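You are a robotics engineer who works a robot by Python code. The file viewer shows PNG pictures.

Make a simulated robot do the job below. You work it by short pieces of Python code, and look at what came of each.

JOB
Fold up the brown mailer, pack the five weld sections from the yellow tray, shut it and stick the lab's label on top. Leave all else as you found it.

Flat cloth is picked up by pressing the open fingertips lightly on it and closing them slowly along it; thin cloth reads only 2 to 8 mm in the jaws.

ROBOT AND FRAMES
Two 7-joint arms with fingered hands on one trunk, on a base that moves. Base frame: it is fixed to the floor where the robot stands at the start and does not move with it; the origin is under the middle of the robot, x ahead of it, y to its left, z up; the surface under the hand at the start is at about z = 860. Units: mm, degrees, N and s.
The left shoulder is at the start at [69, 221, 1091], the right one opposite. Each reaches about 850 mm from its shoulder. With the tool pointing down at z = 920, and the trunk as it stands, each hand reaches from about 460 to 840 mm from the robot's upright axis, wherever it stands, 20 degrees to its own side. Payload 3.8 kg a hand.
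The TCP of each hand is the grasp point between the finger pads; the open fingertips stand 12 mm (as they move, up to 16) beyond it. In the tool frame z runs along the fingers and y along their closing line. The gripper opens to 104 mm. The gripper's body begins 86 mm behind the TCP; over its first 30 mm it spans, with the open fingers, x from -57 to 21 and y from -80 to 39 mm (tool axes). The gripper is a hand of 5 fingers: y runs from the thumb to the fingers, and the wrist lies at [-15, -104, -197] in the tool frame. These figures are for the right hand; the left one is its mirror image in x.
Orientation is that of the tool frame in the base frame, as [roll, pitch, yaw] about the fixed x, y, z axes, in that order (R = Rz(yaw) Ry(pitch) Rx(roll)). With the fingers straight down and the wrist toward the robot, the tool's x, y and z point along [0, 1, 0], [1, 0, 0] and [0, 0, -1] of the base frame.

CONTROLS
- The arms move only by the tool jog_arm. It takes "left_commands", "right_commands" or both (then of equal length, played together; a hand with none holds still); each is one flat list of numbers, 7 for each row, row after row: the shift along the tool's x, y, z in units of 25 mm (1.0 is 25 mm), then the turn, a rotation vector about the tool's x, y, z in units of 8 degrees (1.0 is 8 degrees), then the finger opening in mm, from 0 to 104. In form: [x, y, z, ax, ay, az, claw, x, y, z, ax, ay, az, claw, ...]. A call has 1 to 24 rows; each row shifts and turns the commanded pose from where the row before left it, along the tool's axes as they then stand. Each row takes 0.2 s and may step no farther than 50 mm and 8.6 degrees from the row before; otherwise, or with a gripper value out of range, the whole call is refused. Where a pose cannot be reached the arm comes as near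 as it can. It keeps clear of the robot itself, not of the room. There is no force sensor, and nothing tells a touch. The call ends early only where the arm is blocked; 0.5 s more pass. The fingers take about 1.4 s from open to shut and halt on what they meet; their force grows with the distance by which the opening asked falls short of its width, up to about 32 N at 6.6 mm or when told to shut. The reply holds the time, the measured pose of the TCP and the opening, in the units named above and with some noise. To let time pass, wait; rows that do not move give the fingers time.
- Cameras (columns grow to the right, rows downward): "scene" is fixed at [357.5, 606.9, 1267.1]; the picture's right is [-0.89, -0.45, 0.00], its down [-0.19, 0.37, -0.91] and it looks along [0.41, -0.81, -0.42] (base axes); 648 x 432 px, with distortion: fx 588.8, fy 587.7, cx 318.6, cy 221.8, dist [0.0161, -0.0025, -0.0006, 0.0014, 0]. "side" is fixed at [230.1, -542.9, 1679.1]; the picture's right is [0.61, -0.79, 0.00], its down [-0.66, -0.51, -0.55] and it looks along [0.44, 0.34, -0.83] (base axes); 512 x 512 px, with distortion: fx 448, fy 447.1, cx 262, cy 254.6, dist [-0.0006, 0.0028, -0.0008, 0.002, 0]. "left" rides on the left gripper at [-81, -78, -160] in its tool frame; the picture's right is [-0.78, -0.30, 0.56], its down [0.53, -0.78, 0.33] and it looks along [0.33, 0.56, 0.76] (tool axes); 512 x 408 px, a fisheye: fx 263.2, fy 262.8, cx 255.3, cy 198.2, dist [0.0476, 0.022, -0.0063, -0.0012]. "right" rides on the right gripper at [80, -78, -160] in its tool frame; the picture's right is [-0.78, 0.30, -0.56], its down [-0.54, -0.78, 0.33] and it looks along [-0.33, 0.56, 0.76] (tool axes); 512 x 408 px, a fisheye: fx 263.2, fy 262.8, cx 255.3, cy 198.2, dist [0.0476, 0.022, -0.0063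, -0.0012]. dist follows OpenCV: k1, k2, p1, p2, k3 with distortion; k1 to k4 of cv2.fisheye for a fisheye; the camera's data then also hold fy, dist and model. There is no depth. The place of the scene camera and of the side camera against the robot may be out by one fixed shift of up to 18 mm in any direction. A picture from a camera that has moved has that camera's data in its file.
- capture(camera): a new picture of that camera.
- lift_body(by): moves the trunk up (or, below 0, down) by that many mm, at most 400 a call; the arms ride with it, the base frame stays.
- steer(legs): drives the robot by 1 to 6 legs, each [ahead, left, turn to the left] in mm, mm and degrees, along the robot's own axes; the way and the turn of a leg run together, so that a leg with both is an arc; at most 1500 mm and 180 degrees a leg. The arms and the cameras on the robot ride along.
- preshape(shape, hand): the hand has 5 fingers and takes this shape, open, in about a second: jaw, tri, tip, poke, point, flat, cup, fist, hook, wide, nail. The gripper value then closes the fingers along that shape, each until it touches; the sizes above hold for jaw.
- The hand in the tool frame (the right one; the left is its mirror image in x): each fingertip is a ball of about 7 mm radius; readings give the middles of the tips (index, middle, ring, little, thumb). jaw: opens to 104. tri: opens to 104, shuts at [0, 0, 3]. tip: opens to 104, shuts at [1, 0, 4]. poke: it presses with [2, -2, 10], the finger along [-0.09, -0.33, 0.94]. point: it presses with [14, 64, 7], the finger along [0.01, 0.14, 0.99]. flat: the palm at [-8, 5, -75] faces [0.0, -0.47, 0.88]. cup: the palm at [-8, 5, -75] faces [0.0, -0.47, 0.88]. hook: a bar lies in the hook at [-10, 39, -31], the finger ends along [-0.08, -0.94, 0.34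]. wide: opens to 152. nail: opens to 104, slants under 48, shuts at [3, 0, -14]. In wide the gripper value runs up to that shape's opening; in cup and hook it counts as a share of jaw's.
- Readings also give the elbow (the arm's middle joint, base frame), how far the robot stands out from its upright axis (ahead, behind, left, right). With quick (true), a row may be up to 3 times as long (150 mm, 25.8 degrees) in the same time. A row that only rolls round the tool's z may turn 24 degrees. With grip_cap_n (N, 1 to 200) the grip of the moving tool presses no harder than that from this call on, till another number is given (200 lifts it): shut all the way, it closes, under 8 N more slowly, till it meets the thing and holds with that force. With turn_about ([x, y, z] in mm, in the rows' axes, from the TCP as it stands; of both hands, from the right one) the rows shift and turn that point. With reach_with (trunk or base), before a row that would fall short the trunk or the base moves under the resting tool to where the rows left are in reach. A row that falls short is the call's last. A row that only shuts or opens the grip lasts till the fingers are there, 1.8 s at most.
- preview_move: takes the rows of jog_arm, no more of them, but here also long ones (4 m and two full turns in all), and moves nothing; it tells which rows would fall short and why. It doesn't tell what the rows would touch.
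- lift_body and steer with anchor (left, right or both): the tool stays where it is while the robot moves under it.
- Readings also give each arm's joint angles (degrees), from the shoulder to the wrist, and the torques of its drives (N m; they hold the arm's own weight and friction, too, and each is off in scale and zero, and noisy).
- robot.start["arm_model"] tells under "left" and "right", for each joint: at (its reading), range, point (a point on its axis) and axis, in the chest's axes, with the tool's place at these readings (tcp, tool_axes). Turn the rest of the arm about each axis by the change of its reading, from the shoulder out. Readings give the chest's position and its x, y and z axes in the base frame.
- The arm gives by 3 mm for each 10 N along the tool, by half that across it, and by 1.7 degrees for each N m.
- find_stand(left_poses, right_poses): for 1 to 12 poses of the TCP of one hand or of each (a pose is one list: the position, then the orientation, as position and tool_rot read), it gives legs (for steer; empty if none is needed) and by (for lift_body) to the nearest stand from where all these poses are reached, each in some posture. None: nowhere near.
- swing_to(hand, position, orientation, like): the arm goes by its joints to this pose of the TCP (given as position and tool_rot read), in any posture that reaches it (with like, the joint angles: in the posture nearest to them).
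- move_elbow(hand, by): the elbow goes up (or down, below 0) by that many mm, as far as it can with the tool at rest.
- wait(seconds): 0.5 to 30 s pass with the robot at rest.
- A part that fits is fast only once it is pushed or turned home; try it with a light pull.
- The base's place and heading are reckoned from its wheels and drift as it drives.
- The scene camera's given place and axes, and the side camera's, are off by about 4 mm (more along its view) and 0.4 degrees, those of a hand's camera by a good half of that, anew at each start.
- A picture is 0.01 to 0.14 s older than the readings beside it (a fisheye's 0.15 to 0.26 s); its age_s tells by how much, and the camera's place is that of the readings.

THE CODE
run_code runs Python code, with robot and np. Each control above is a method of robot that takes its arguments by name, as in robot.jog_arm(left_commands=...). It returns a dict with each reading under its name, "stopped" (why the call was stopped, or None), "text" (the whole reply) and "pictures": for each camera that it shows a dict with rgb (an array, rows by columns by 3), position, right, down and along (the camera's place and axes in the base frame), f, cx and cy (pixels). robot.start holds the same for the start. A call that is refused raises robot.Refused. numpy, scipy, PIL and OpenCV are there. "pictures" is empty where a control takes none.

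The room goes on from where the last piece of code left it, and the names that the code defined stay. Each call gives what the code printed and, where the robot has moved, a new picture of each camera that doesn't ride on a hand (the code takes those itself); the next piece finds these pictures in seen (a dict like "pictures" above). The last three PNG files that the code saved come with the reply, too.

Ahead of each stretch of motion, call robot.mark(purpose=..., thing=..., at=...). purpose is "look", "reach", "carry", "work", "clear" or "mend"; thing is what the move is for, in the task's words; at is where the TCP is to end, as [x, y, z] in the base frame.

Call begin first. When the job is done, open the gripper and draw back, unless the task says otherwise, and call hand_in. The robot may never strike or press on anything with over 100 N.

Request:
begin()

```text
The code runs in /workdir/runs/start0.
t: 0.0
left_position: [448.9, 153.9, 977.2]
left_tool_rot: [180.0, 0.0, 90.0]
left_grip_width: 103.7
left_shape: jaw
left_fingertips: [[-6.0, 58.2, 3.1], [11.0, 59.1, 3.9], [28.1, 60.3, 0.0], [42.2, 56.7, -19.1], [0.2, -58.7, 2.1]]
left_joint angles: [60.7, 40.9, -29.8, 134.9, 46.6, -115.1, 53.5]
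left_joint torques: [10.84, 2.34, 6.01, 1.03, -0.5, 0.35, 0.09]
left_elbow: [258.0, 400.0, 958.9]
right_position: [401.2, -226.3, 1056.0]
right_tool_rot: [-180.0, 0.1, 90.0]
right_grip_width: 103.7
right_shape: jaw
right_fingertips: [[6.0, 58.3, 3.2], [-11.0, 58.4, 4.5], [-28.0, 58.3, -0.1], [-42.9, 57.4, -19.4], [0.0, -58.1, 1.8]]
right_joint angles: [12.6, 108.5, 32.2, 137.7, 96.0, -75.4, 57.4]
right_joint torques: [6.85, 7.56, 5.51, -4.33, -0.65, 0.49, -0.05]
right_elbow: [94.1, -493.8, 1198.3]
trunk travel left (down, up): [-175.0, 281.0]
robot x, y, heading: [-2.1, -2.5, -0.2]
stands out: [526.0, 316.0, 474.0, 568.0]
chest position: [30.4, -0.4, 1099.6]
chest axes: [[0.9785, 0.0, -0.2061], [0.0, 1.0, 0.0], [0.2061, 0.0, 0.9785]]
at 0 s; pictures: scene, side
```

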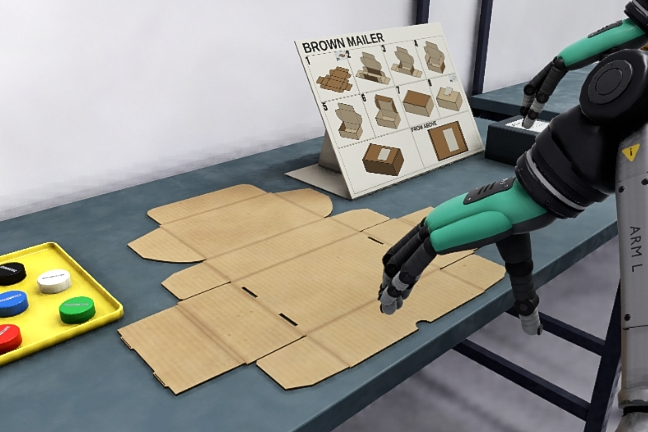

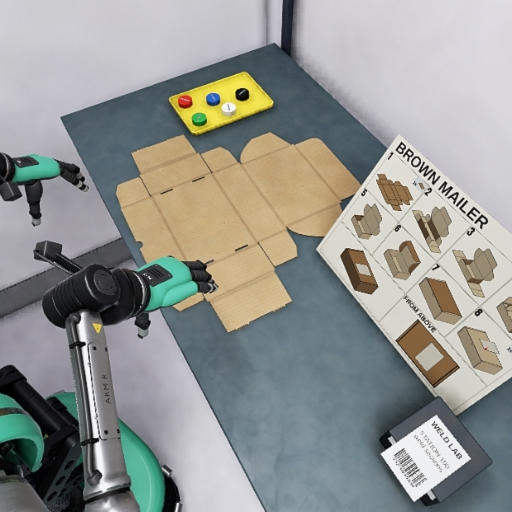

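```python
import numpy as np, cv2, json
from PIL import Image
print(robot.start.keys())
for k,v in robot.start.items():
    if k not in('pictures','text'): print(k, v)
P0={}
for c in ['scene','side','left','right']:
    r=robot.capture(camera=c)
    p=r['pictures'][c]; P0[c]=p
    print(c,{k:v for k,v in p.items() if k!='rgb'})
def save(p,name,scale=2,crop=None):
    im=p['rgb'] if isinstance(p,dict) else p
    im=np.asarray(im).astype(np.uint8)
    if crop: im=im[crop[1]:crop[3],crop[0]:crop[2]]
    im=cv2.resize(im,None,fx=scale,fy=scale,interpolation=cv2.INTER_CUBIC)
    Image.fromarray(im).save(name)
save(P0['left'],'l.png');save(P0['right'],'r.png');save(P0['scene'],'s.png',5,(280,20,500,210))
```

```text
dict_keys(['stopped', 'text', 't', 'left_position', 'left_tool_rot', 'left_grip_width', 'left_shape', 'left_fingertips', 'left_joint angles', 'left_joint torques', 'left_elbow', 'right_position', 'right_tool_rot', 'right_grip_width', 'right_shape', 'right_fingertips', 'right_joint angles', 'right_joint torques', 'right_elbow', 'trunk travel left (down, up)', 'robot x, y, heading', 'stands out', 'chest position', 'chest axes', 'pictures', 'arm_model'])
stopped None
t 0.0
left_position [448.9, 153.9, 977.2]
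left_tool_rot [180.0, 0.0, 90.0]
left_grip_width 103.7
left_shape jaw
left_fingertips [[-6.0, 58.2, 3.1], [11.0, 59.1, 3.9], [28.1, 60.3, 0.0], [42.2, 56.7, -19.1], [0.2, -58.7, 2.1]]
left_joint angles [60.7, 40.9, -29.8, 134.9, 46.6, -115.1, 53.5]
left_joint torques [10.84, 2.34, 6.01, 1.03, -0.5, 0.35, 0.09]
left_elbow [258.0, 400.0, 958.9]
right_position [401.2, -226.3, 1056.0]
right_tool_rot [-180.0, 0.1, 90.0]
right_grip_width 103.7
right_shape jaw
right_fingertips [[6.0, 58.3, 3.2], [-11.0, 58.4, 4.5], [-28.0, 58.3, -0.1], [-42.9, 57.4, -19.4], [0.0, -58.1, 1.8]]
right_joint angles [12.6, 108.5, 32.2, 137.7, 96.0, -75.4, 57.4]
right_joint torques [6.85, 7.56, 5.51, -4.33, -0.65, 0.49, -0.05]
right_elbow [94.1, -493.8, 1198.3]
trunk travel left (down, up) [-175.0, 281.0]
robot x, y, heading [-2.1, -2.5, -0.2]
stands out [526.0, 316.0, 474.0, 568.0]
chest position [30.4, -0.4, 1099.6]
chest axes [[0.9785, 0.0, -0.2061], [0.0, 1.0, 0.0], [0.2061, 0.0, 0.9785]]
arm_model {'left': {'at': [60.75, 40.88, -29.79, 134.94, 46.6, -115.09, 53.51], 'range': [[-66.0, 170.0], [-23.0, 147.0], [-147.0, 147.0], [2.0, 144.0], [-164.0, 164.0], [-115.0, 115.0], [-172.0, 172.0]], 'point': [[39.7, 152.1, 0.2], [39.7, 221.1, 0.2], [97.5, 278.5, -32.1], [253.3, 401.1, -89.9], [285.5, 330.6, -13.3], [293.3, 168.2, 139.4], [334.8, 168.2, 103.2]], 'axis': [[0.0, -1.0, 0.0], [0.4884, 0.0, 0.8726], [-0.6597, -0.6545, 0.3693], [0.2531, -0.6562, -0.7109], [-0.0349, 0.7282, -0.6845], [-0.5286, -0.5947, -0.6057], [-0.7534, -0.0001, 0.6576]], 'slides': [False, False, False, False, False, False, False], 'tcp': [436.1, 153.2, -32.2], 'tool_axes': [[-0.0001, 1.0, 0.0001], [0.9786, 0.0001, 0.2059], [0.2059, 0.0001, -0.9786]]}, 'right': {'at': [12.57, 108.46, 32.19, 137.66, 96.05, -75.45, 57.37], 'range':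 [[-66.0, 170.0], [-23.0, 147.0], [-147.0, 147.0], [2.0, 144.0], [-164.0, 164.0], [-115.0, 115.0], [-172.0, 172.0]], 'point': [[39.7, -152.1, 0.2], [39.7, -221.1, 0.2], [33.7, -304.2, 27.3], [40.7, -493.1, 110.5], [111.0, -422.8, 155.4], [229.9, -241.1, 206.3], [271.3, -241.1, 170.1]], 'axis': [[0.0, -1.0, 0.0], [-0.976, 0.0, -0.2179], [-0.069, -0.9485, 0.3091], [-0.6948, 0.268, 0.6674], [0.5332, 0.8147, 0.2279], [0.5531, -0.5396, 0.6347], [0.7536, -0.0008, -0.6574]], 'slides': [False, False, False, False, False, False, False], 'tcp': [372.8, -226.2, 34.8], 'tool_axes': [[0.0009, 1.0, -0.0001], [0.9785, -0.0009, 0.2062], [0.2062, -0.0003, -0.9785]]}}
scene {'position': array([ 357.5,  606.9, 1267.1]), 'right': array([-0.8932, -0.4496,  0.    ]), 'down': array([-0.1882,  0.3739, -0.9082]), 'along': array([ 0.4083, -0.8112, -0.4186]), 'f': 588.8, 'cx': 318.6, 'cy': 221.8, 'fy': 587.7, 'dist': array([ 0.0161, -0.0025, -0.0006,  0.0014,  0.    ]), 'model': 'radial', 'age_s': 0.046}
side {'position': array([ 230.1, -542.9, 1679.1]), 'right': array([ 0.6105, -0.792 ,  0.    ]), 'down': array([-0.6606, -0.5091, -0.5518]), 'along': array([ 0.437 ,  0.3368, -0.834 ]), 'f': 448.0, 'cx': 262.0, 'cy': 254.6, 'fy': 447.1, 'dist': array([-0.0006,  0.0028, -0.0008,  0.002 ,  0.    ]), 'model': 'radial', 'age_s': 0.023}
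left {'position': array([ 371.9,   72.5, 1137. ]), 'right': array([-0.295 , -0.7755, -0.5584]), 'down': array([-0.7776,  0.5344, -0.3313]), 'along': array([ 0.5552,  0.3364, -0.7606]), 'f': 263.2, 'cx': 255.3, 'cy': 198.2, 'fy': 262.8, 'dist': array([ 0.0476,  0.022 , -0.0063, -0.0012]), 'model': 'fisheye', 'age_s': 0.171}
right {'position': array([ 323.6, -145. , 1215.8]), 'right': array([ 0.2945, -0.7755,  0.5584]), 'down': array([-0.7765, -0.5348, -0.3331]), 'along': array([ 0.5569, -0.3355, -0.7598]), 'f': 263.2, 'cx': 255.3, 'cy': 198.2, 'fy': 262.8, 'dist': array([ 0.0476,  0.022 , -0.0063, -0.0012]), 'model': 'fisheye', 'age_s': 0.196}
at 0 s; pictures: l.png, r.png, s.png
```

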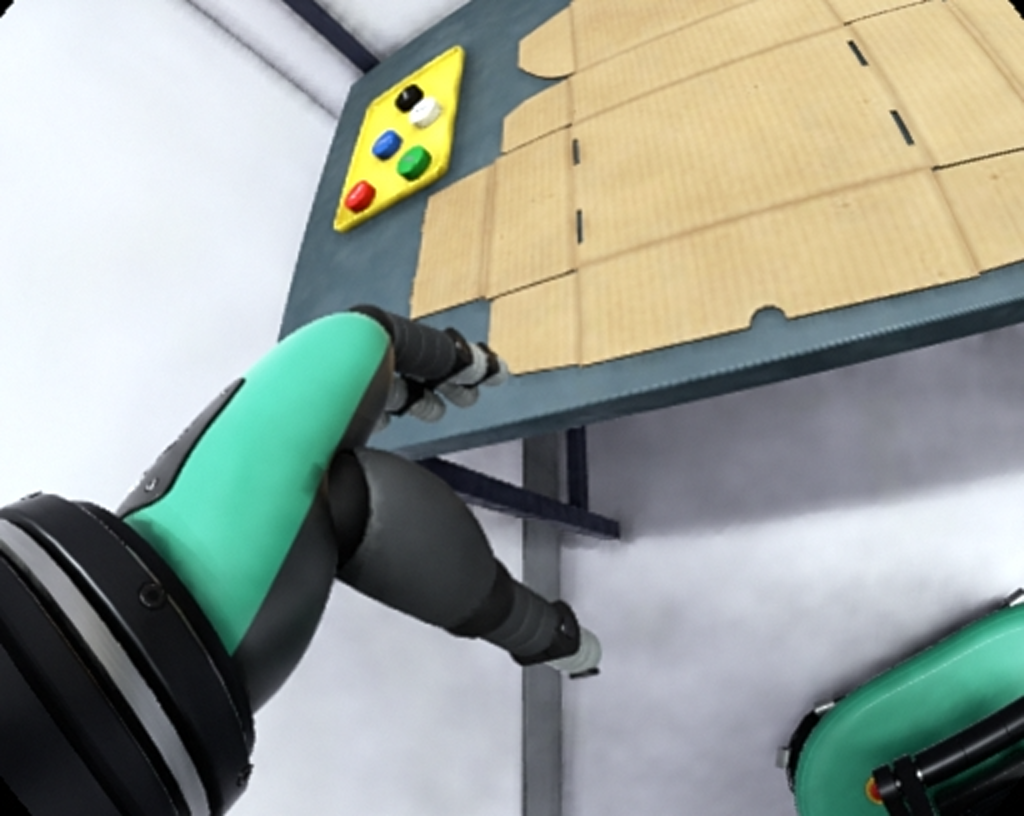

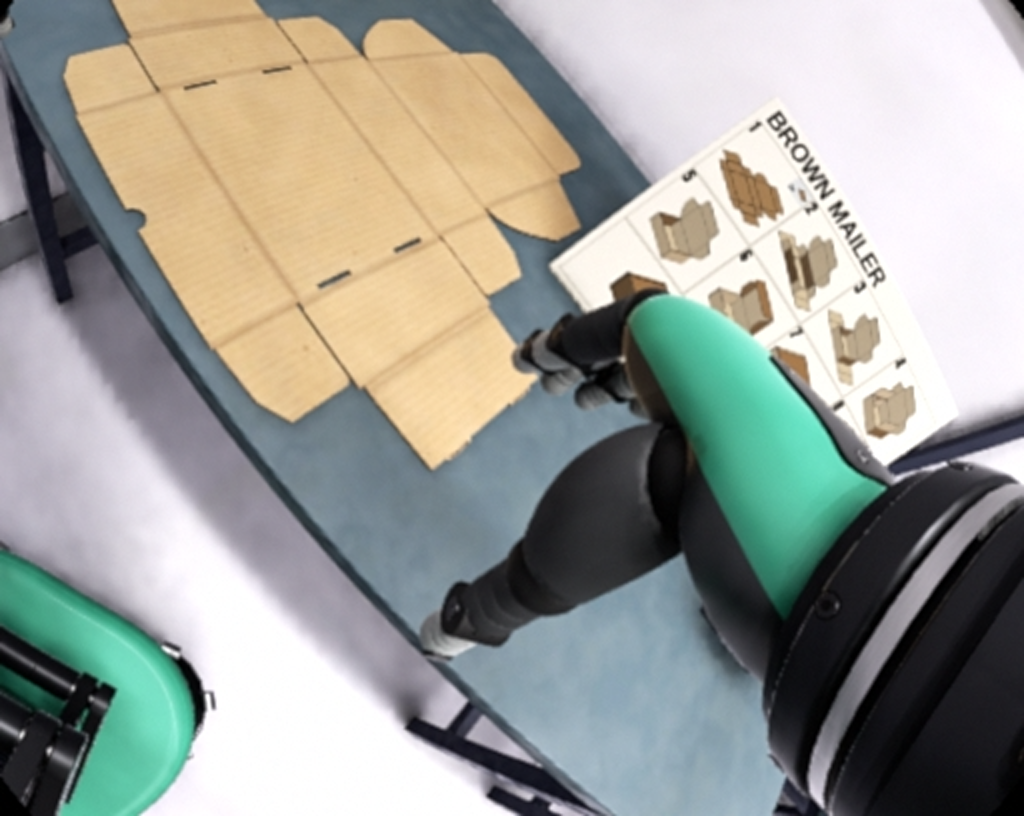

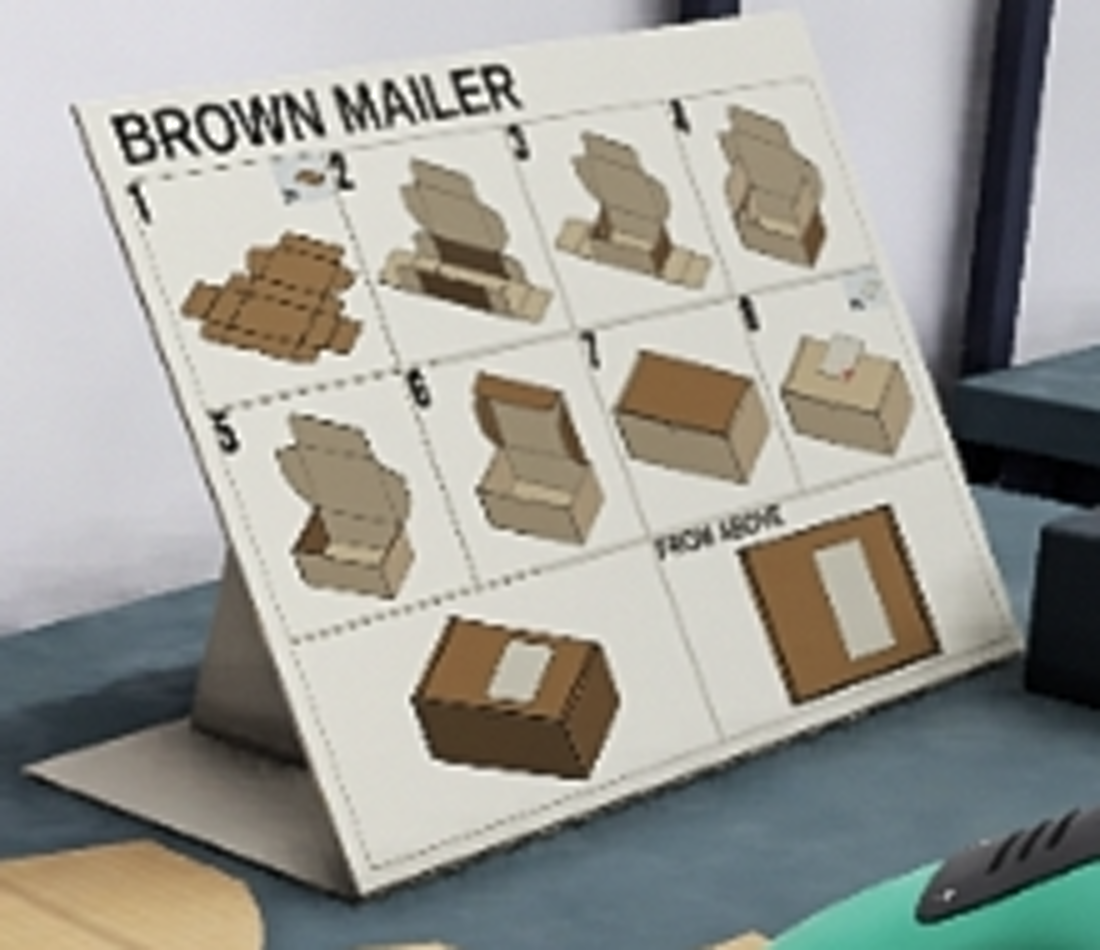

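```python
from scipy.spatial.transform import Rotation as Rot
from scipy.optimize import least_squares
def proj(p,X):
    X=np.atleast_2d(np.asarray(X,float))
    d=X-np.asarray(p['position'])
    x=d@p['right'];y=d@p['down'];z=d@p['along']
    k=p['dist']
    if p['model']=='fisheye':
        r=np.hypot(x,y); th=np.arctan2(r,z)
        td=th*(1+k[0]*th**2+k[1]*th**4+k[2]*th**6+k[3]*th**8)
        s=td/np.maximum(r,1e-9); u=x*s; v=y*s
        bad=th>1.5
    else:
        a=x/z;b=y/z;r2=a*a+b*b
        rad=1+k[0]*r2+k[1]*r2**2+k[4]*r2**3
        u=a*rad+2*k[2]*a*b+k[3]*(r2+2*a*a); v=b*rad+k[2]*(r2+2*b*b)+2*k[3]*a*b
        bad=(z<=0)|(r2>3)
    o=np.stack([p['f']*u+p['cx'],p['fy']*v+p['cy']],-1); o[bad]=-1e4
    return o
def ray(p,uv):
    uv=np.asarray(uv,float).reshape(-1,1,2)
    K=np.array([[p['f'],0,p['cx']],[0,p['fy'],p['cy']],[0,0,1]])
    if p['model']=='fisheye':
        a=(uv[:,0,0]-p['cx'])/p['f'];b=(uv[:,0,1]-p['cy'])/p['fy'];td=np.hypot(a,b);th=td.copy();k=p['dist']
        for i in range(30): th=td/(1+k[0]*th**2+k[1]*th**4+k[2]*th**6+k[3]*th**8)
        s=np.sin(th)/np.maximum(td,1e-9); n=np.stack([a*s,b*s,np.cos(th)],-1)
    else:
        n=cv2.undistortPoints(uv,K,np.asarray(p['dist']))[:,0]; n=np.c_[n,np.ones(len(n))]
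    d=n@np.array([p['right'],p['down'],p['along']]); return d/np.linalg.norm(d,axis=1,keepdims=True)
def onz(p,uv,z):
    d=ray(p,uv);o=np.asarray(p['position']); return o+d*((z-o[2])/d[:,2:3])
def tri(*obs):
    A=np.zeros((3,3));b=np.zeros(3);L=[]
    for p,uv in obs:
        d=ray(p,uv)[0];M=np.eye(3)-np.outer(d,d);A+=M;b+=M@p['position'];L.append((M,p['position']))
    X=np.linalg.solve(A,b); return X,[round(float(np.linalg.norm(M@(X-o))),1) for M,o in L]
def ortho(p,z,xr,yr,s=1.5,name=None,grid=50):
    # picture: up = +x, left = +y
    H=int((xr[1]-xr[0])*s);W=int((yr[1]-yr[0])*s)
    xs=xr[1]-(np.arange(H)+.5)/s; ys=yr[1]-(np.arange(W)+.5)/s
    Y,X=np.meshgrid(ys,xs); uv=proj(p,np.c_[X.ravel(),Y.ravel(),np.full(X.size,z)]).astype(np.float32)
    im=cv2.remap(np.asarray(p['rgb']).astype(np.uint8),uv[:,0].reshape(H,W),uv[:,1].reshape(H,W),cv2.INTER_CUBIC)
    if grid:
        for x in np.arange(np.ceil(xr[0]/grid)*grid,xr[1],grid):
            r=int((xr[1]-x)*s); cv2.line(im,(0,r),(12,r),(255,0,0),1); cv2.putText(im,str(int(x)),(14,r+4),0,.4,(255,0,0),1)
            for y in np.arange(np.ceil(yr[0]/grid)*grid,yr[1],grid):
                cv2.drawMarker(im,(int((yr[1]-y)*s),r),(255,0,0),cv2.MARKER_CROSS,5,1)
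        for y in np.arange(np.ceil(yr[0]/grid)*grid,yr[1],grid):
            c=int((yr[1]-y)*s); cv2.putText(im,str(int(y)),(c-12,12),0,.4,(255,0,0),1)
    if name: Image.fromarray(im).save(name)
    return im
ortho(P0['side'],860,(350,1050),(-450,500),1.3,'a.png')
ortho(P0['scene'],860,(350,1050),(-450,500),1.3,'b.png')
ortho(P0['right'],860,(350,1050),(-450,500),1.3,'c.png')
```

```text
at 0 s; pictures: a.png, b.png, c.png
```

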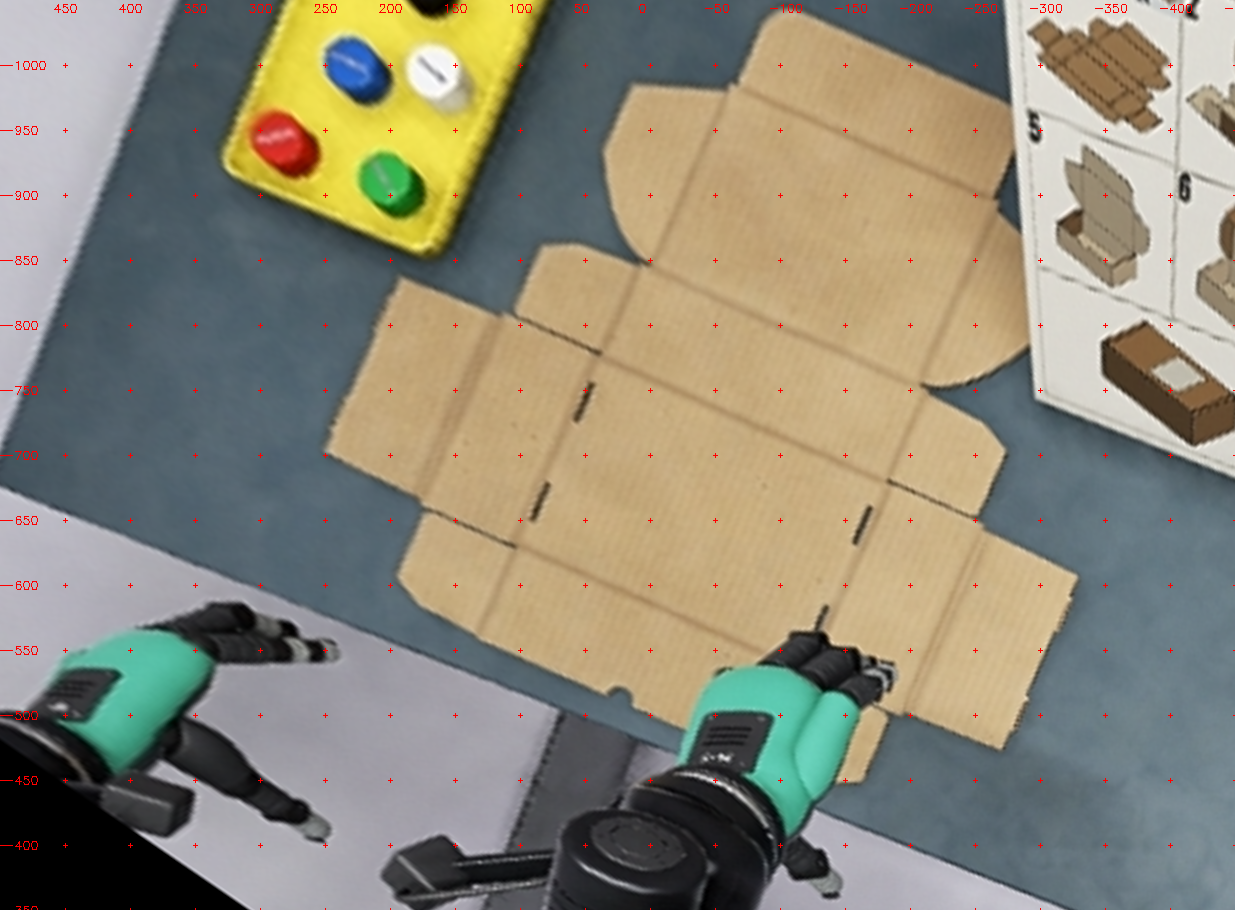

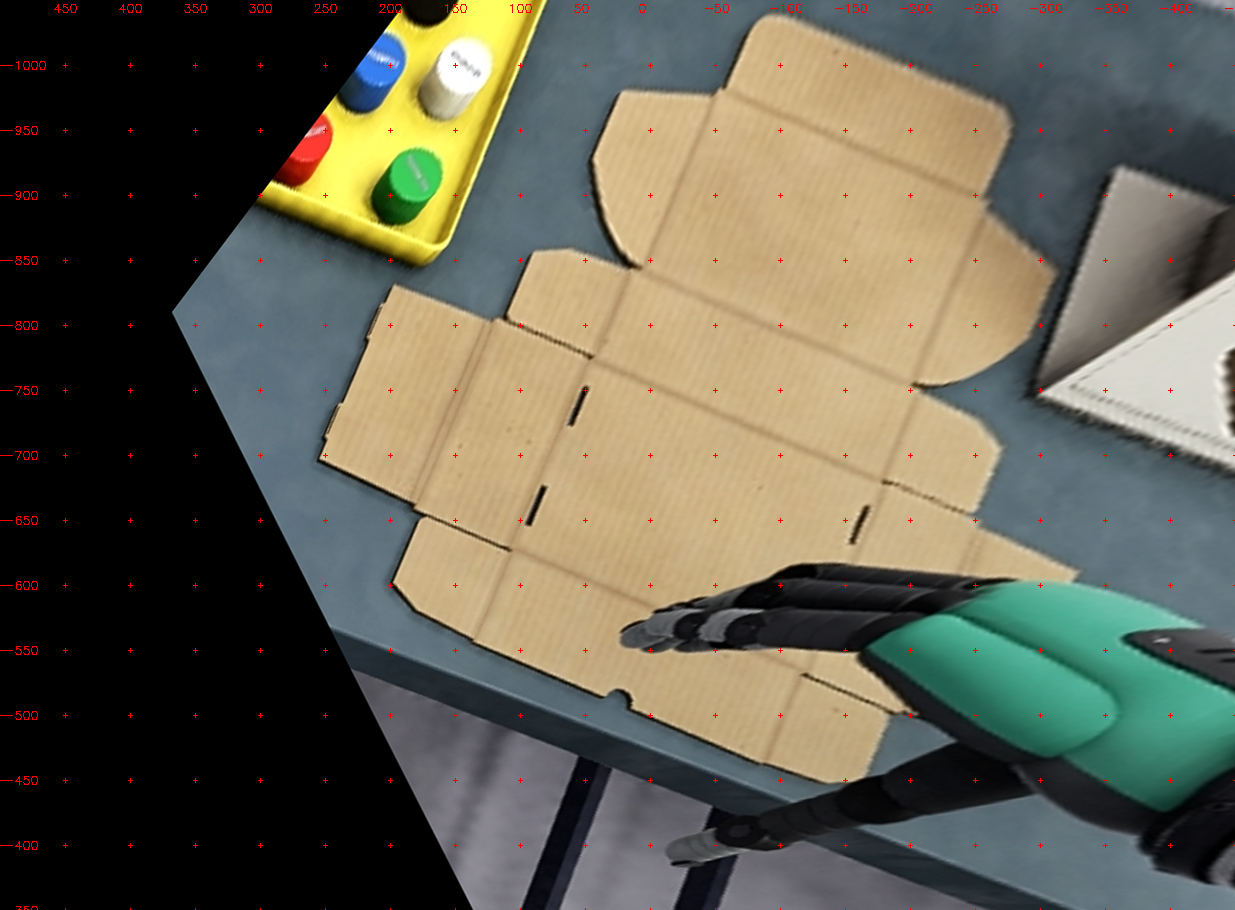

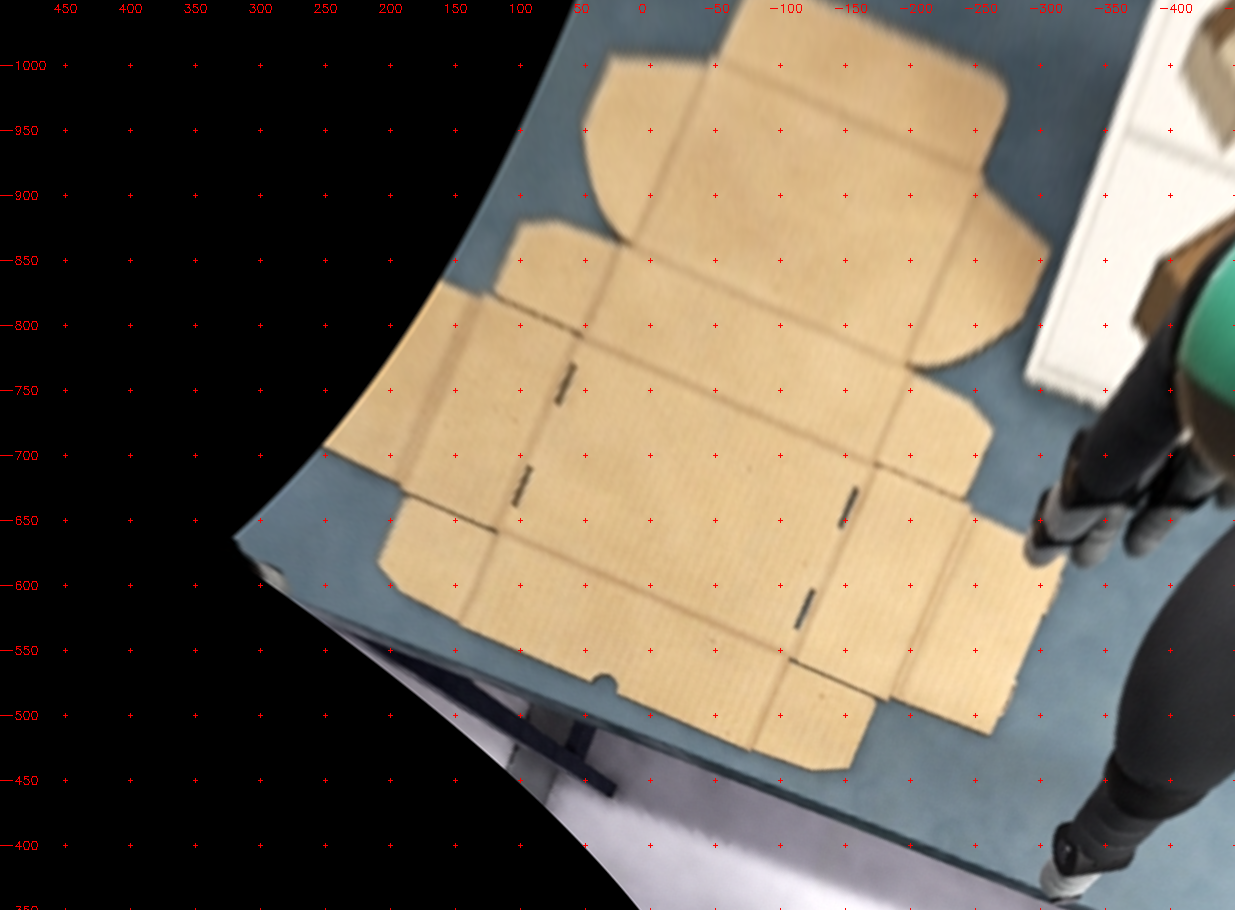

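```python
def cap(c,n=1):
    ims=[];ps=[]
    for i in range(n):
        p=robot.capture(camera=c)['pictures'][c]; ims.append(np.asarray(p['rgb'],float)); ps.append(p)
    p=dict(ps[-1]); p['rgb']=np.mean(ims,0).round().astype(np.uint8)
    for k in ('position','right','down','along'): p[k]=np.mean([q[k] for q in ps],0)
    return p
P0={c:cap(c,6) for c in ['scene','side','left','right']}
def Rz(a):
    a=np.radians(a);return np.array([[np.cos(a),-np.sin(a),0],[np.sin(a),np.cos(a),0],[0,0,1]])
def orthoF(p,O,ang,z,xr,yr,s=2,name=None,grid=50):
    q=dict(p);R=Rz(ang);O=np.array([O[0],O[1],0.])
    q['position']=R.T@(p['position']-O)
    for k in('right','down','along'):q[k]=R.T@p[k]
    return ortho(q,z,xr,yr,s,name,grid)
for c,n in zip(['side','scene','left'],'abc'):
    orthoF(P0[c],(655,-38),-23.7,862,(-200,420),(-310,310),1.8,n+'.png')
print(robot.wait.__doc__)
```

```text
None
at 0 s; pictures: a.png, b.png, c.png
```

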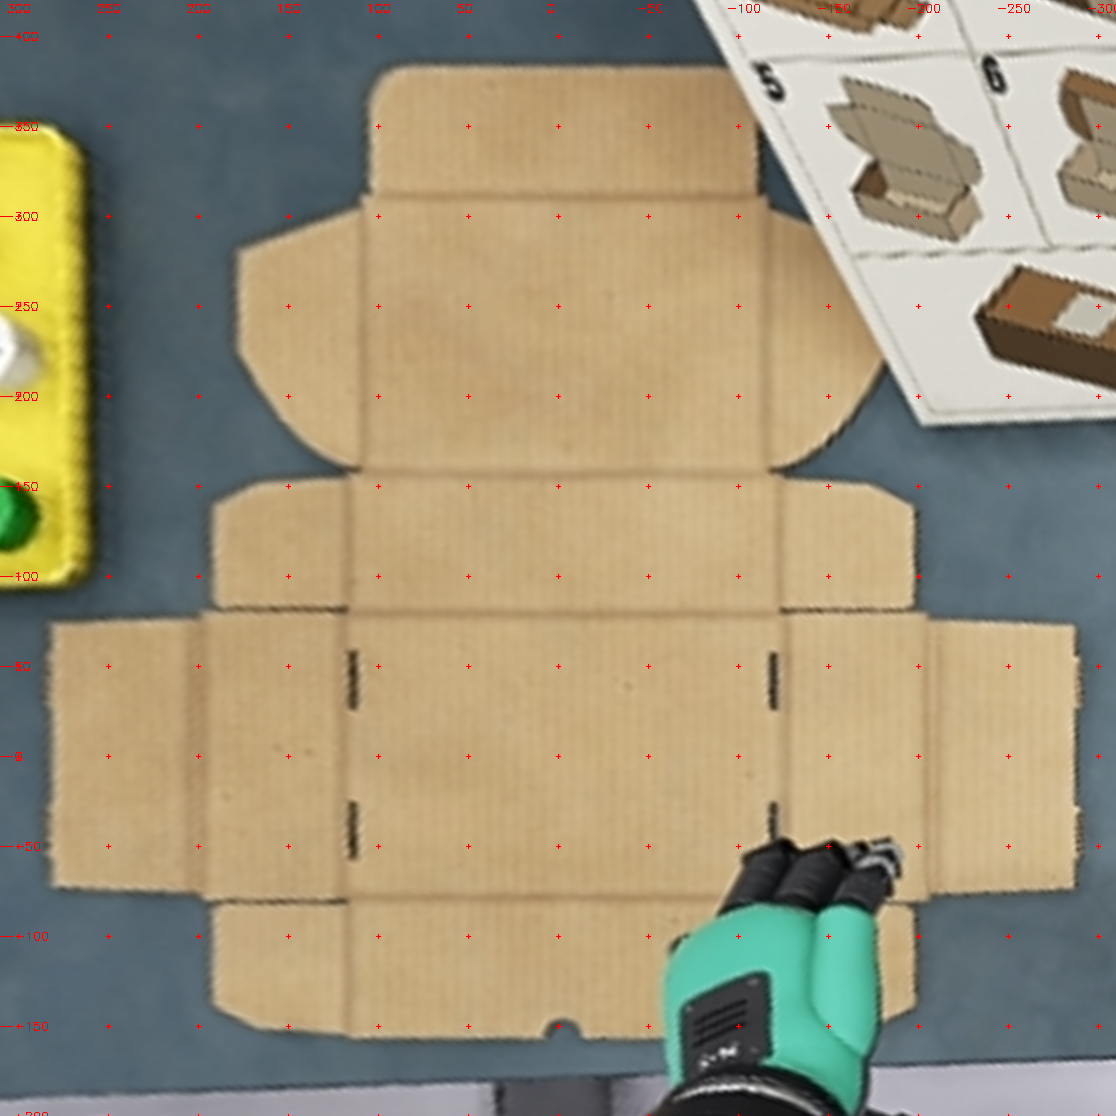

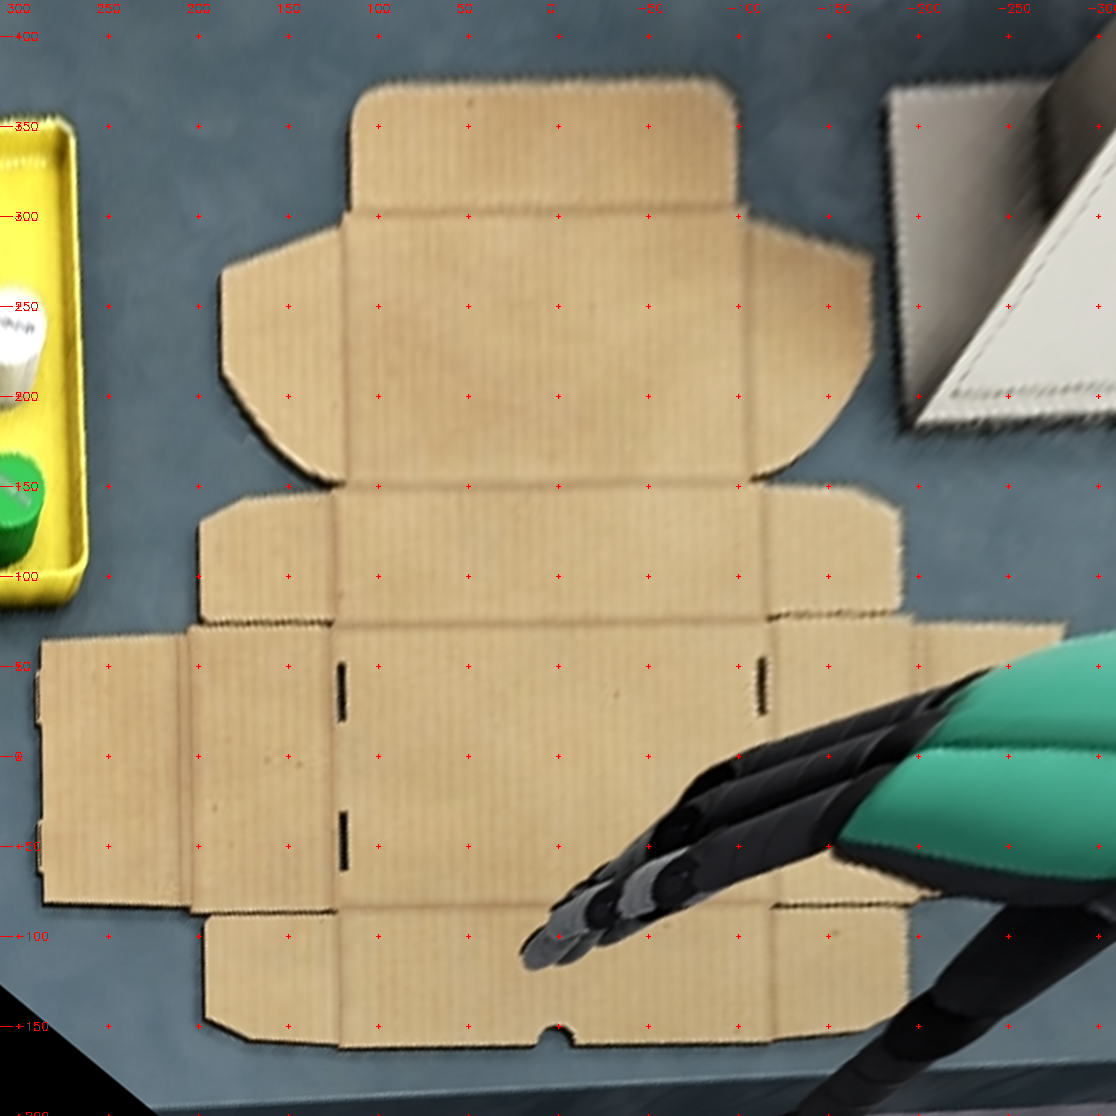

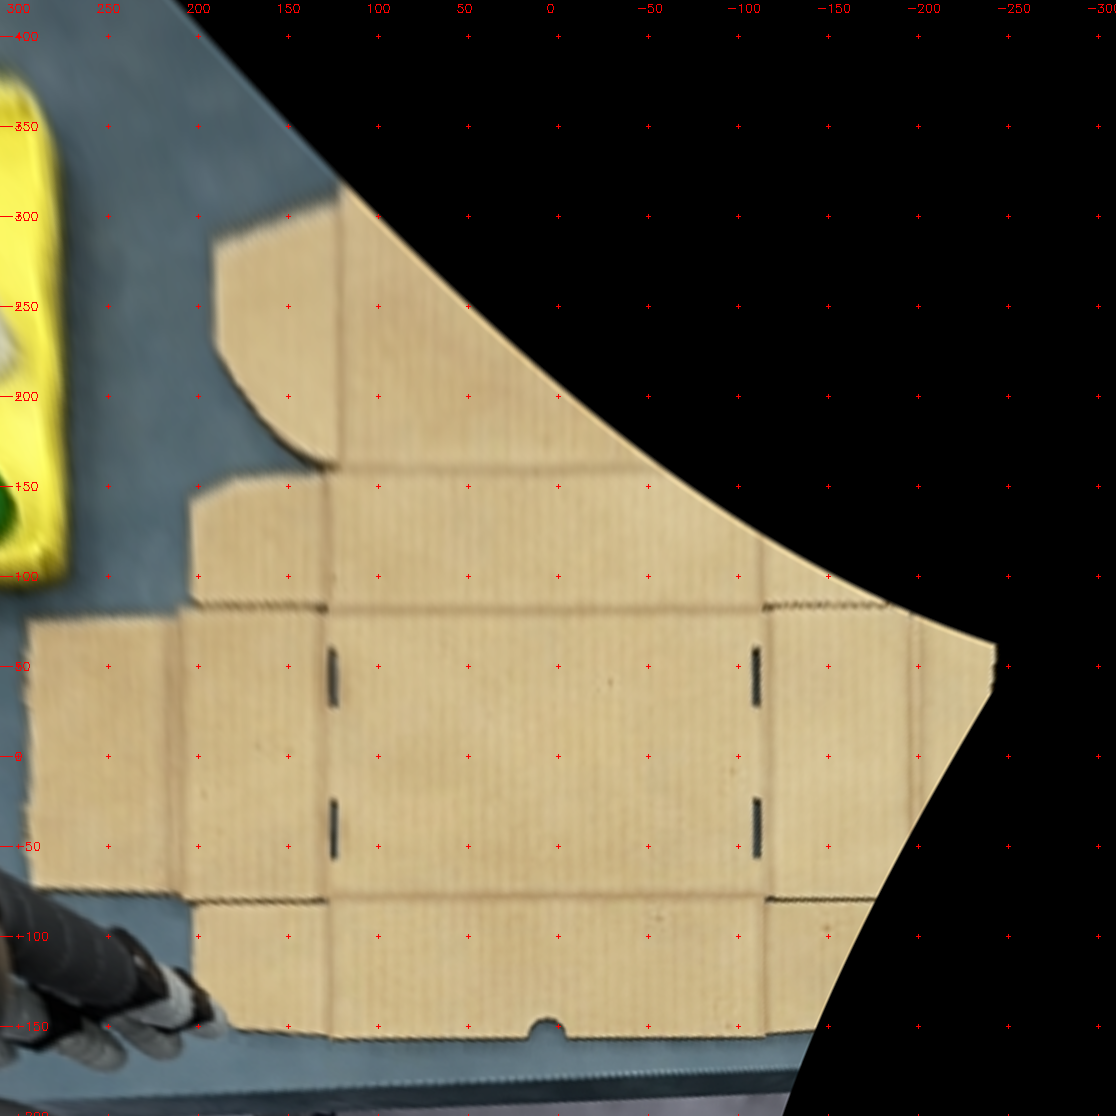

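```python
orthoF(P0['right'],(655,-38),-23.7,862,(-200,420),(-310,310),1.8,'a.png')
def RM(rpy): return Rot.from_euler('xyz',rpy,degrees=True).as_matrix()
def tips(r,h): return np.array(r[h+'_position'])+np.array(r[h+'_fingertips'])@RM(r[h+'_tool_rot']).T
def view(p,name,crop=None,scale=3,pts=None,lines=None,ticks=True):
    im=np.asarray(p['rgb']).astype(np.uint8)
    if crop is None: crop=(0,0,im.shape[1],im.shape[0])
    crop=[int(max(0,crop[0])),int(max(0,crop[1])),int(min(im.shape[1],crop[2])),int(min(im.shape[0],crop[3]))]
    im=cv2.resize(im[crop[1]:crop[3],crop[0]:crop[2]],None,fx=scale,fy=scale,interpolation=cv2.INTER_CUBIC)
    def T(uv): return ((uv-np.array(crop[:2])+.5)*scale-.5)
    if pts is not None:
        for uv in T(proj(p,pts)):
            if abs(uv).max()<5000: cv2.circle(im,(int(round(uv[0])),int(round(uv[1]))),3,(255,0,0),-1)
    if lines is not None:
        for L in lines:
            L=np.asarray(L,float); LL=np.concatenate([np.linspace(L[i],L[i+1],8) for i in range(len(L)-1)])
            uv=T(proj(p,LL))
            for a,b in zip(uv[:-1],uv[1:]):
                if max(abs(a).max(),abs(b).max())<5000: cv2.line(im,tuple(int(round(t*16)) for t in a),tuple(int(round(t*16)) for t in b),(255,0,255),1,cv2.LINE_AA,4)
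    if ticks:
        st=10 if scale>=5 else (20 if scale>=2.5 else 50)
        for x in range((crop[0]//st+1)*st,crop[2],st):
            c=int((x-crop[0]+.5)*scale); cv2.line(im,(c,0),(c,6),(255,0,0),1); cv2.putText(im,str(x),(c-12,17),0,.35,(255,0,0),1)
        for y in range((crop[1]//st+1)*st,crop[3],st):
            c=int((y-crop[1]+.5)*scale); cv2.line(im,(0,c),(6,c),(255,0,0),1); cv2.putText(im,str(y),(8,c+4),0,.35,(255,0,0),1)
    if name: Image.fromarray(im).save(name)
    return im
S=robot.start
T0=np.r_[tips(S,'left'),tips(S,'right')]
view(P0['scene'],'b.png',(360,90,600,350),4,T0)
view(P0['side'],'c.png',(0,130,240,350),4,T0)
print(proj(P0['scene'],T0).round(1),proj(P0['side'],T0).round(1))
```

```text
[[395.7 291.9]
 [388.4 301.1]
 [380.6 306.3]
 [379.5 296.6]
 [523.5 326.9]
 [525.5 123.4]
 [527.4 121.3]
 [529.9 115.2]
 [534.4  99.4]
 [621.2 131.8]] [[ 82.6 185.5]
 [ 77.8 181.8]
 [ 72.4 176.6]
 [ 63.4 168.2]
 [ 34.5 218.4]
 [191.3 272.8]
 [199.2 278.6]
 [206.7 282.8]
 [212.2 282.1]
 [142.  326.4]]
at 0 s; pictures: a.png, b.png, c.png
```

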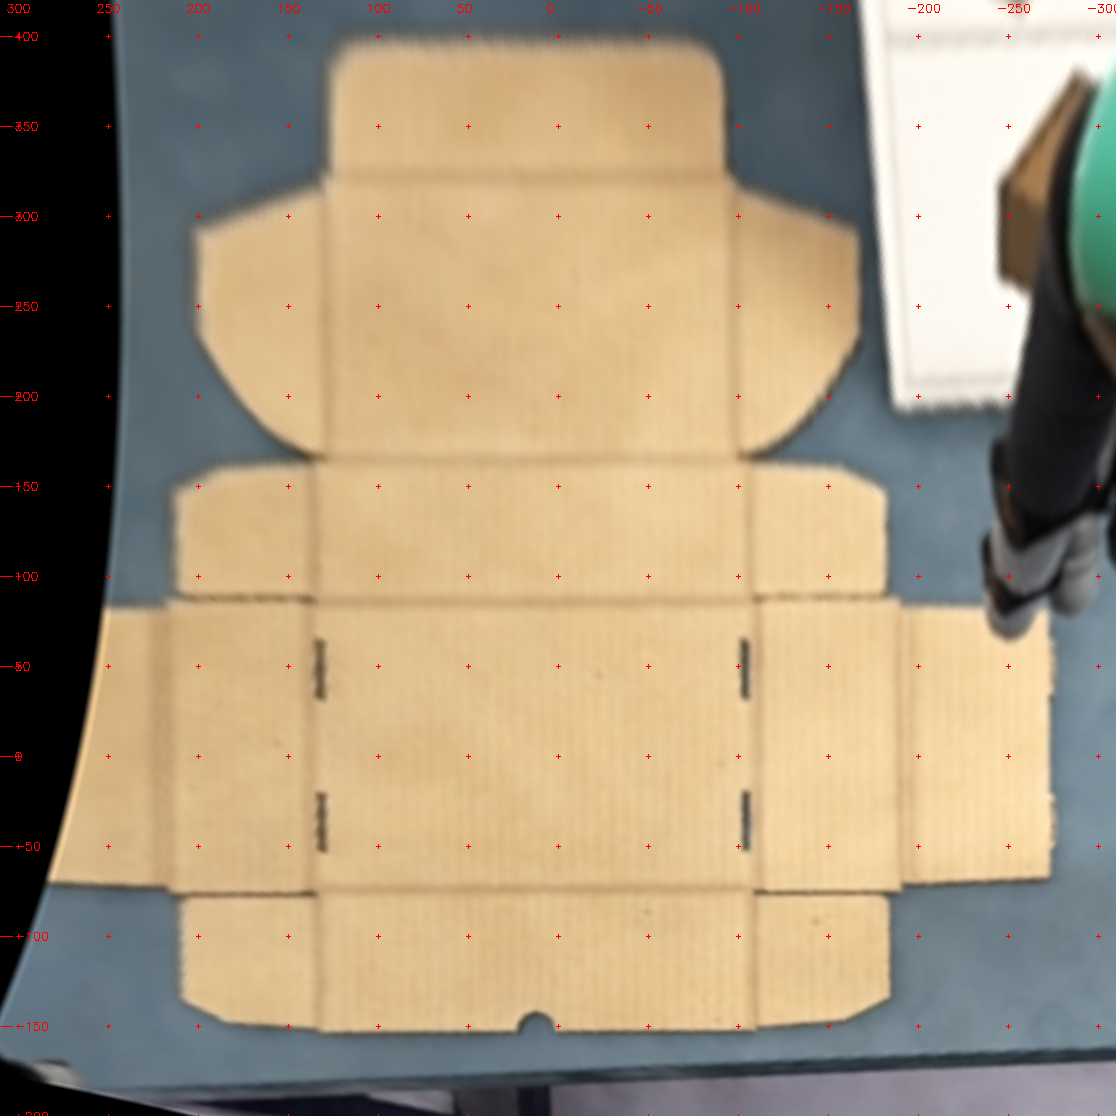

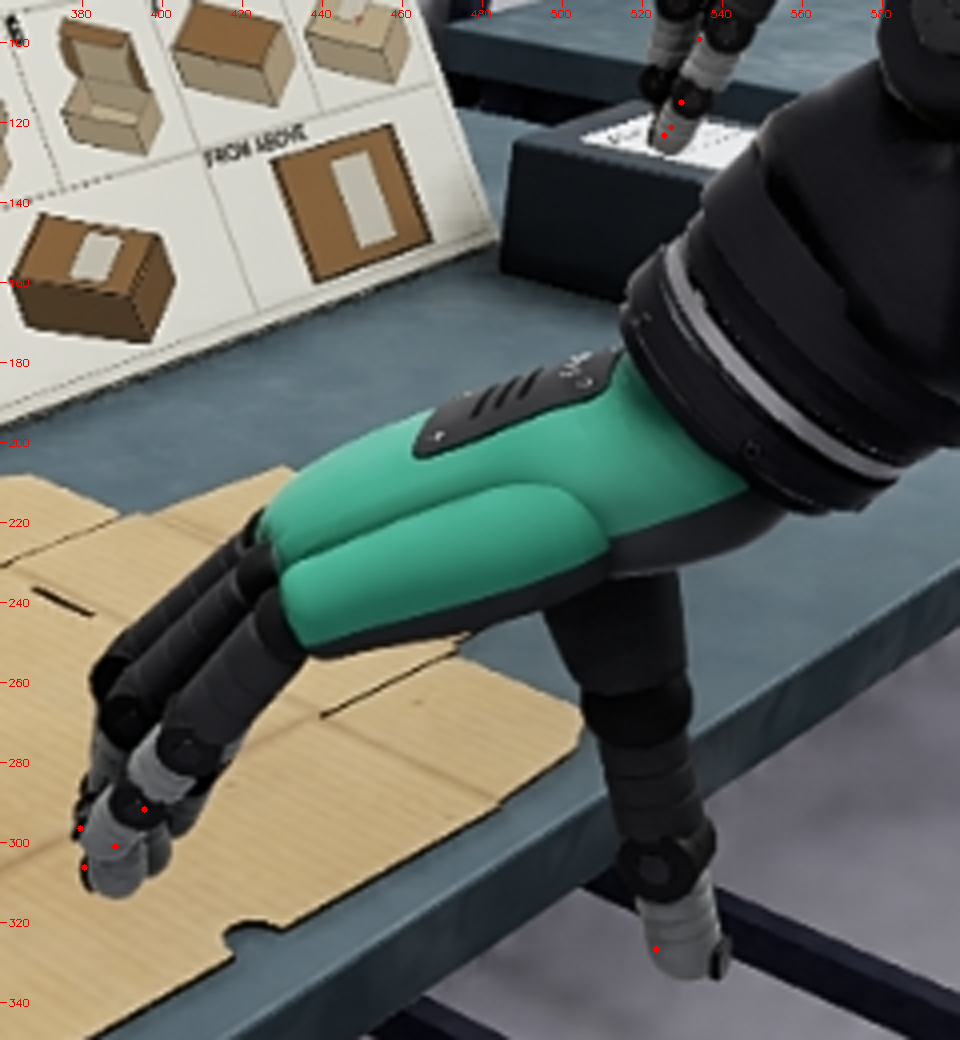

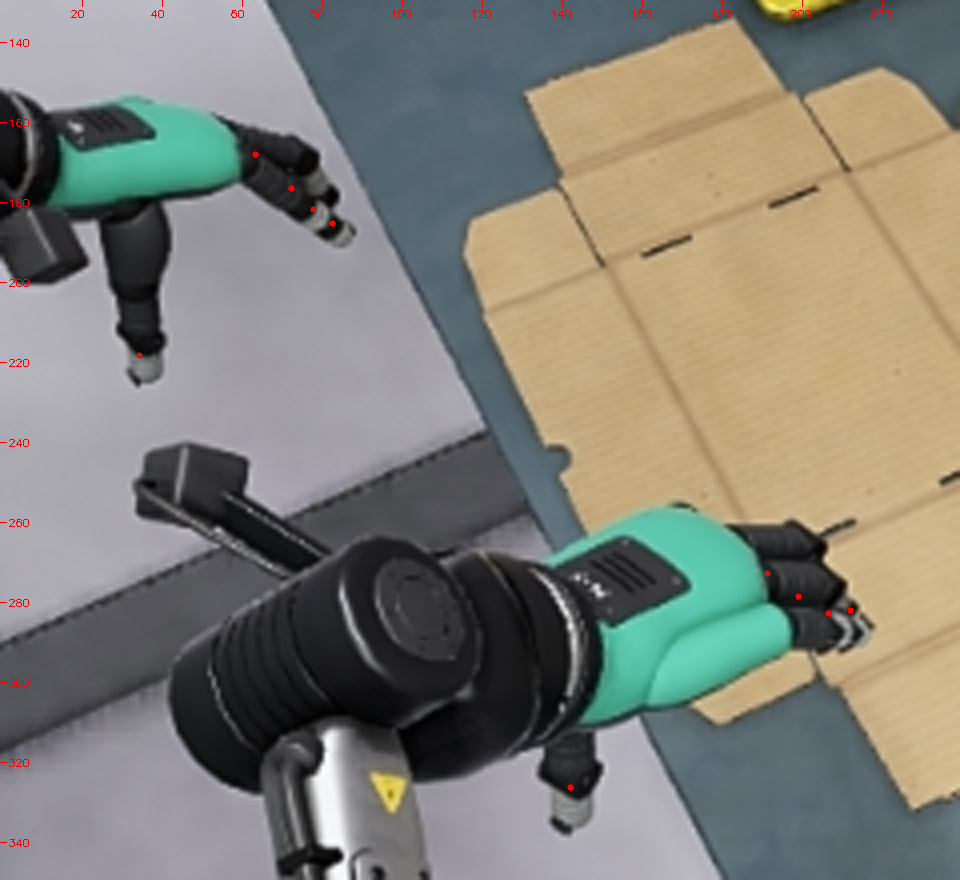

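```python
def o2pix(p,cr,O=(655,-38),ang=-23.7,z=862,s=1.8,x1=420,y1=310):
    X=Rz(ang)@np.array([x1-(cr[1]+.5)/s,y1-(cr[0]+.5)/s,0])+[O[0],O[1],z]; return proj(p,X)[0]
obs={'side':dict(LB=(352.5,679),LF=(352.5,830),RB=(773,681),N=(562,1019),ILB=(52,625),ILF=(52,886),IRB=(1075,627),IRF=(1075,887),TL=(366,197),DL=(238,251),HL=(360,471),HR=(770,472),EL=(213,1004)),
'scene':dict(LB=(341.5,691.5),LF=(343.5,840.5),RB=(762,685.5),N=(556,1026),ILB=(43,641),ILF=(44,902),IRB=(1066,625),TL=(346,213),DL=(222,270),DR=(873,259),HL=(342,486),HR=(753,481),EL=(206,1016)),
'left':dict(LB=(332.5,677),LF=(334,828.5),RB=(756,676.5),RF=(757,828),N=(547,1018),ILB=(28,622),ILF=(31,886),DL=(213,243),HL=(338,467)),
'right':dict(LB=(320,669),LF=(321,822),RB=(744.5,669),RF=(746,821),N=(536,1012),IRF=(1050,877),DL=(197,233),DR=(858,232),HL=(326,458),HR=(740,459),TL=(326,178),EL=(181,998))}
names=sorted({k for c in obs for k in obs[c]})
pix={c:{k:o2pix(P0[c],v) for k,v in obs[c].items()} for c in obs}
ft=[('scene',4,(531.5,326.5)),('scene',2,(388.5,306.3)),('scene',1,(395.5,301.3)),('scene',5,(527,123.4)),('side',4,(36,221.6)),('side',0,(85.4,188.4)),('side',9,(142.4,333.3))]
cams=['scene','side','left','right']
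def adj(p,d):
    q=dict(p);R=Rot.from_rotvec(np.radians(d[3:6])).as_matrix()
    q['position']=np.asarray(p['position'])+d[:3]
    for k in('right','down','along'):q[k]=R@p[k]
    return q
def unpack(x):
    sh=x[24:27];C={}
    for i,c in enumerate(cams):
        d=x[6*i:6*i+6].copy()
        if i<2:d[:3]+=sh
        C[c]=adj(P0[c],d)
    return C,x[27],x[28:].reshape(-1,2)
def res(x):
    C,z,XY=unpack(x);r=[]
    for c in obs:
        for k,uv in pix[c].items():
            r+=list((proj(C[c],[*XY[names.index(k)],z])[0]-uv)/0.4)
    for c,i,uv in ft: r+=list((proj(C[c],T0[i])[0]-uv)/1.2)
    for i in range(4):
        r+=list(x[6*i:6*i+3]/(3.5 if i<2 else 1.5))+list(x[6*i+3:6*i+6]/(0.35 if i<2 else 0.25))
    r+=list(x[24:27]/9)
    return np.array(r)
x0=np.zeros(28+2*len(names));x0[27]=862
for j,k in enumerate(names):
    c=[c for c in obs if k in obs[c]][0];x0[28+2*j:30+2*j]=onz(P0[c],pix[c][k],862)[0,:2]
s=least_squares(res,x0);C0,zt,XY=unpack(s.x)
print(s.x[:24].reshape(4,6).round(2),s.x[24:28].round(1),np.sqrt(np.mean(s.fun**2)))
cov=np.linalg.inv(s.jac.T@s.jac);print('sd z',np.sqrt(cov[27,27]),np.sqrt(np.diag(cov))[28:30])
F=dict(zip(names,XY));print({k:v.round(1) for k,v in F.items()})
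O=np.mean([F[k] for k in('LB','LF','RB','RF')],0);v=F['LB']+F['LF']-F['RB']-F['RF'];ang=np.degrees(np.arctan2(-v[0],v[1]));print(O,ang)
print({k:(Rz(ang)[:2,:2].T@(v-O)).round(1) for k,v in F.items()})
CAL={c:np.r_[s.x[6*i:6*i+3]+(s.x[24:27] if i<2 else 0),s.x[6*i+3:6*i+6]] for i,c in enumerate(cams)}
orthoF(C0['side'],O,ang,zt,(-260,500),(-900,560),0.9,'a.png')
view(P0['side'],'b.png',(370,385,505,512),7)
view(P0['scene'],'c.png',(470,90,600,180),7)
```

```text
[[-0.11 -0.64  1.19  0.14 -0.22 -0.27]
 [ 1.09  1.61 -0.94 -0.03 -0.03  0.41]
 [ 1.01  1.15 -0.53 -0.04  0.1   0.05]
 [-2.18 -0.97 -0.26 -0.09  0.33  0.03]] [  6.5   6.4   1.6 863. ] 0.46030268077802894
sd z 0.8961895284336451 [2.50226265 1.57287351]
{'DL': array([986.3,  24.5]), 'DR': array([ 842.4, -307.3]), 'EL': array([608.1, 202.8]), 'HL': array([848.2,  11.3]), 'HR': array([ 756.9, -197.8]), 'ILB': array([836.6, 200.8]), 'ILF': array([703.5, 258.9]), 'IRB': array([ 611.2, -320. ]), 'IRF': array([ 478.3, -262.4]), 'LB': array([742.9,  60.1]), 'LF': array([666.1,  93.2]), 'N': array([523.4,  27.5]), 'RB': array([ 649.8, -153.9]), 'RF': array([ 573.1, -120.9]), 'TL': array([986.7, -51.9])}
[657.9982254  -30.38759022] -23.493406430585402
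{'DL': array([279.2, 181.2]), 'DR': array([ 279.5, -180.4]), 'EL': array([-138.7,  193.9]), 'HL': array([157.8, 114.1]), 'HR': array([ 157.4, -114.1]), 'ILB': array([ 71.7, 283.2]), 'ILF': array([-73.6, 283.5]), 'IRB': array([  72.5, -284.2]), 'IRF': array([ -72.3, -284.4]), 'LB': array([ 41.8, 116.8]), 'LF': array([-41.8, 116.5]), 'N': array([-146.5,   -0.6]), 'RB': array([  41.7, -116.5]), 'RF': array([ -41.7, -116.9]), 'TL': array([310. , 111.3])}
at 0 s; pictures: a.png, b.png, c.png
```

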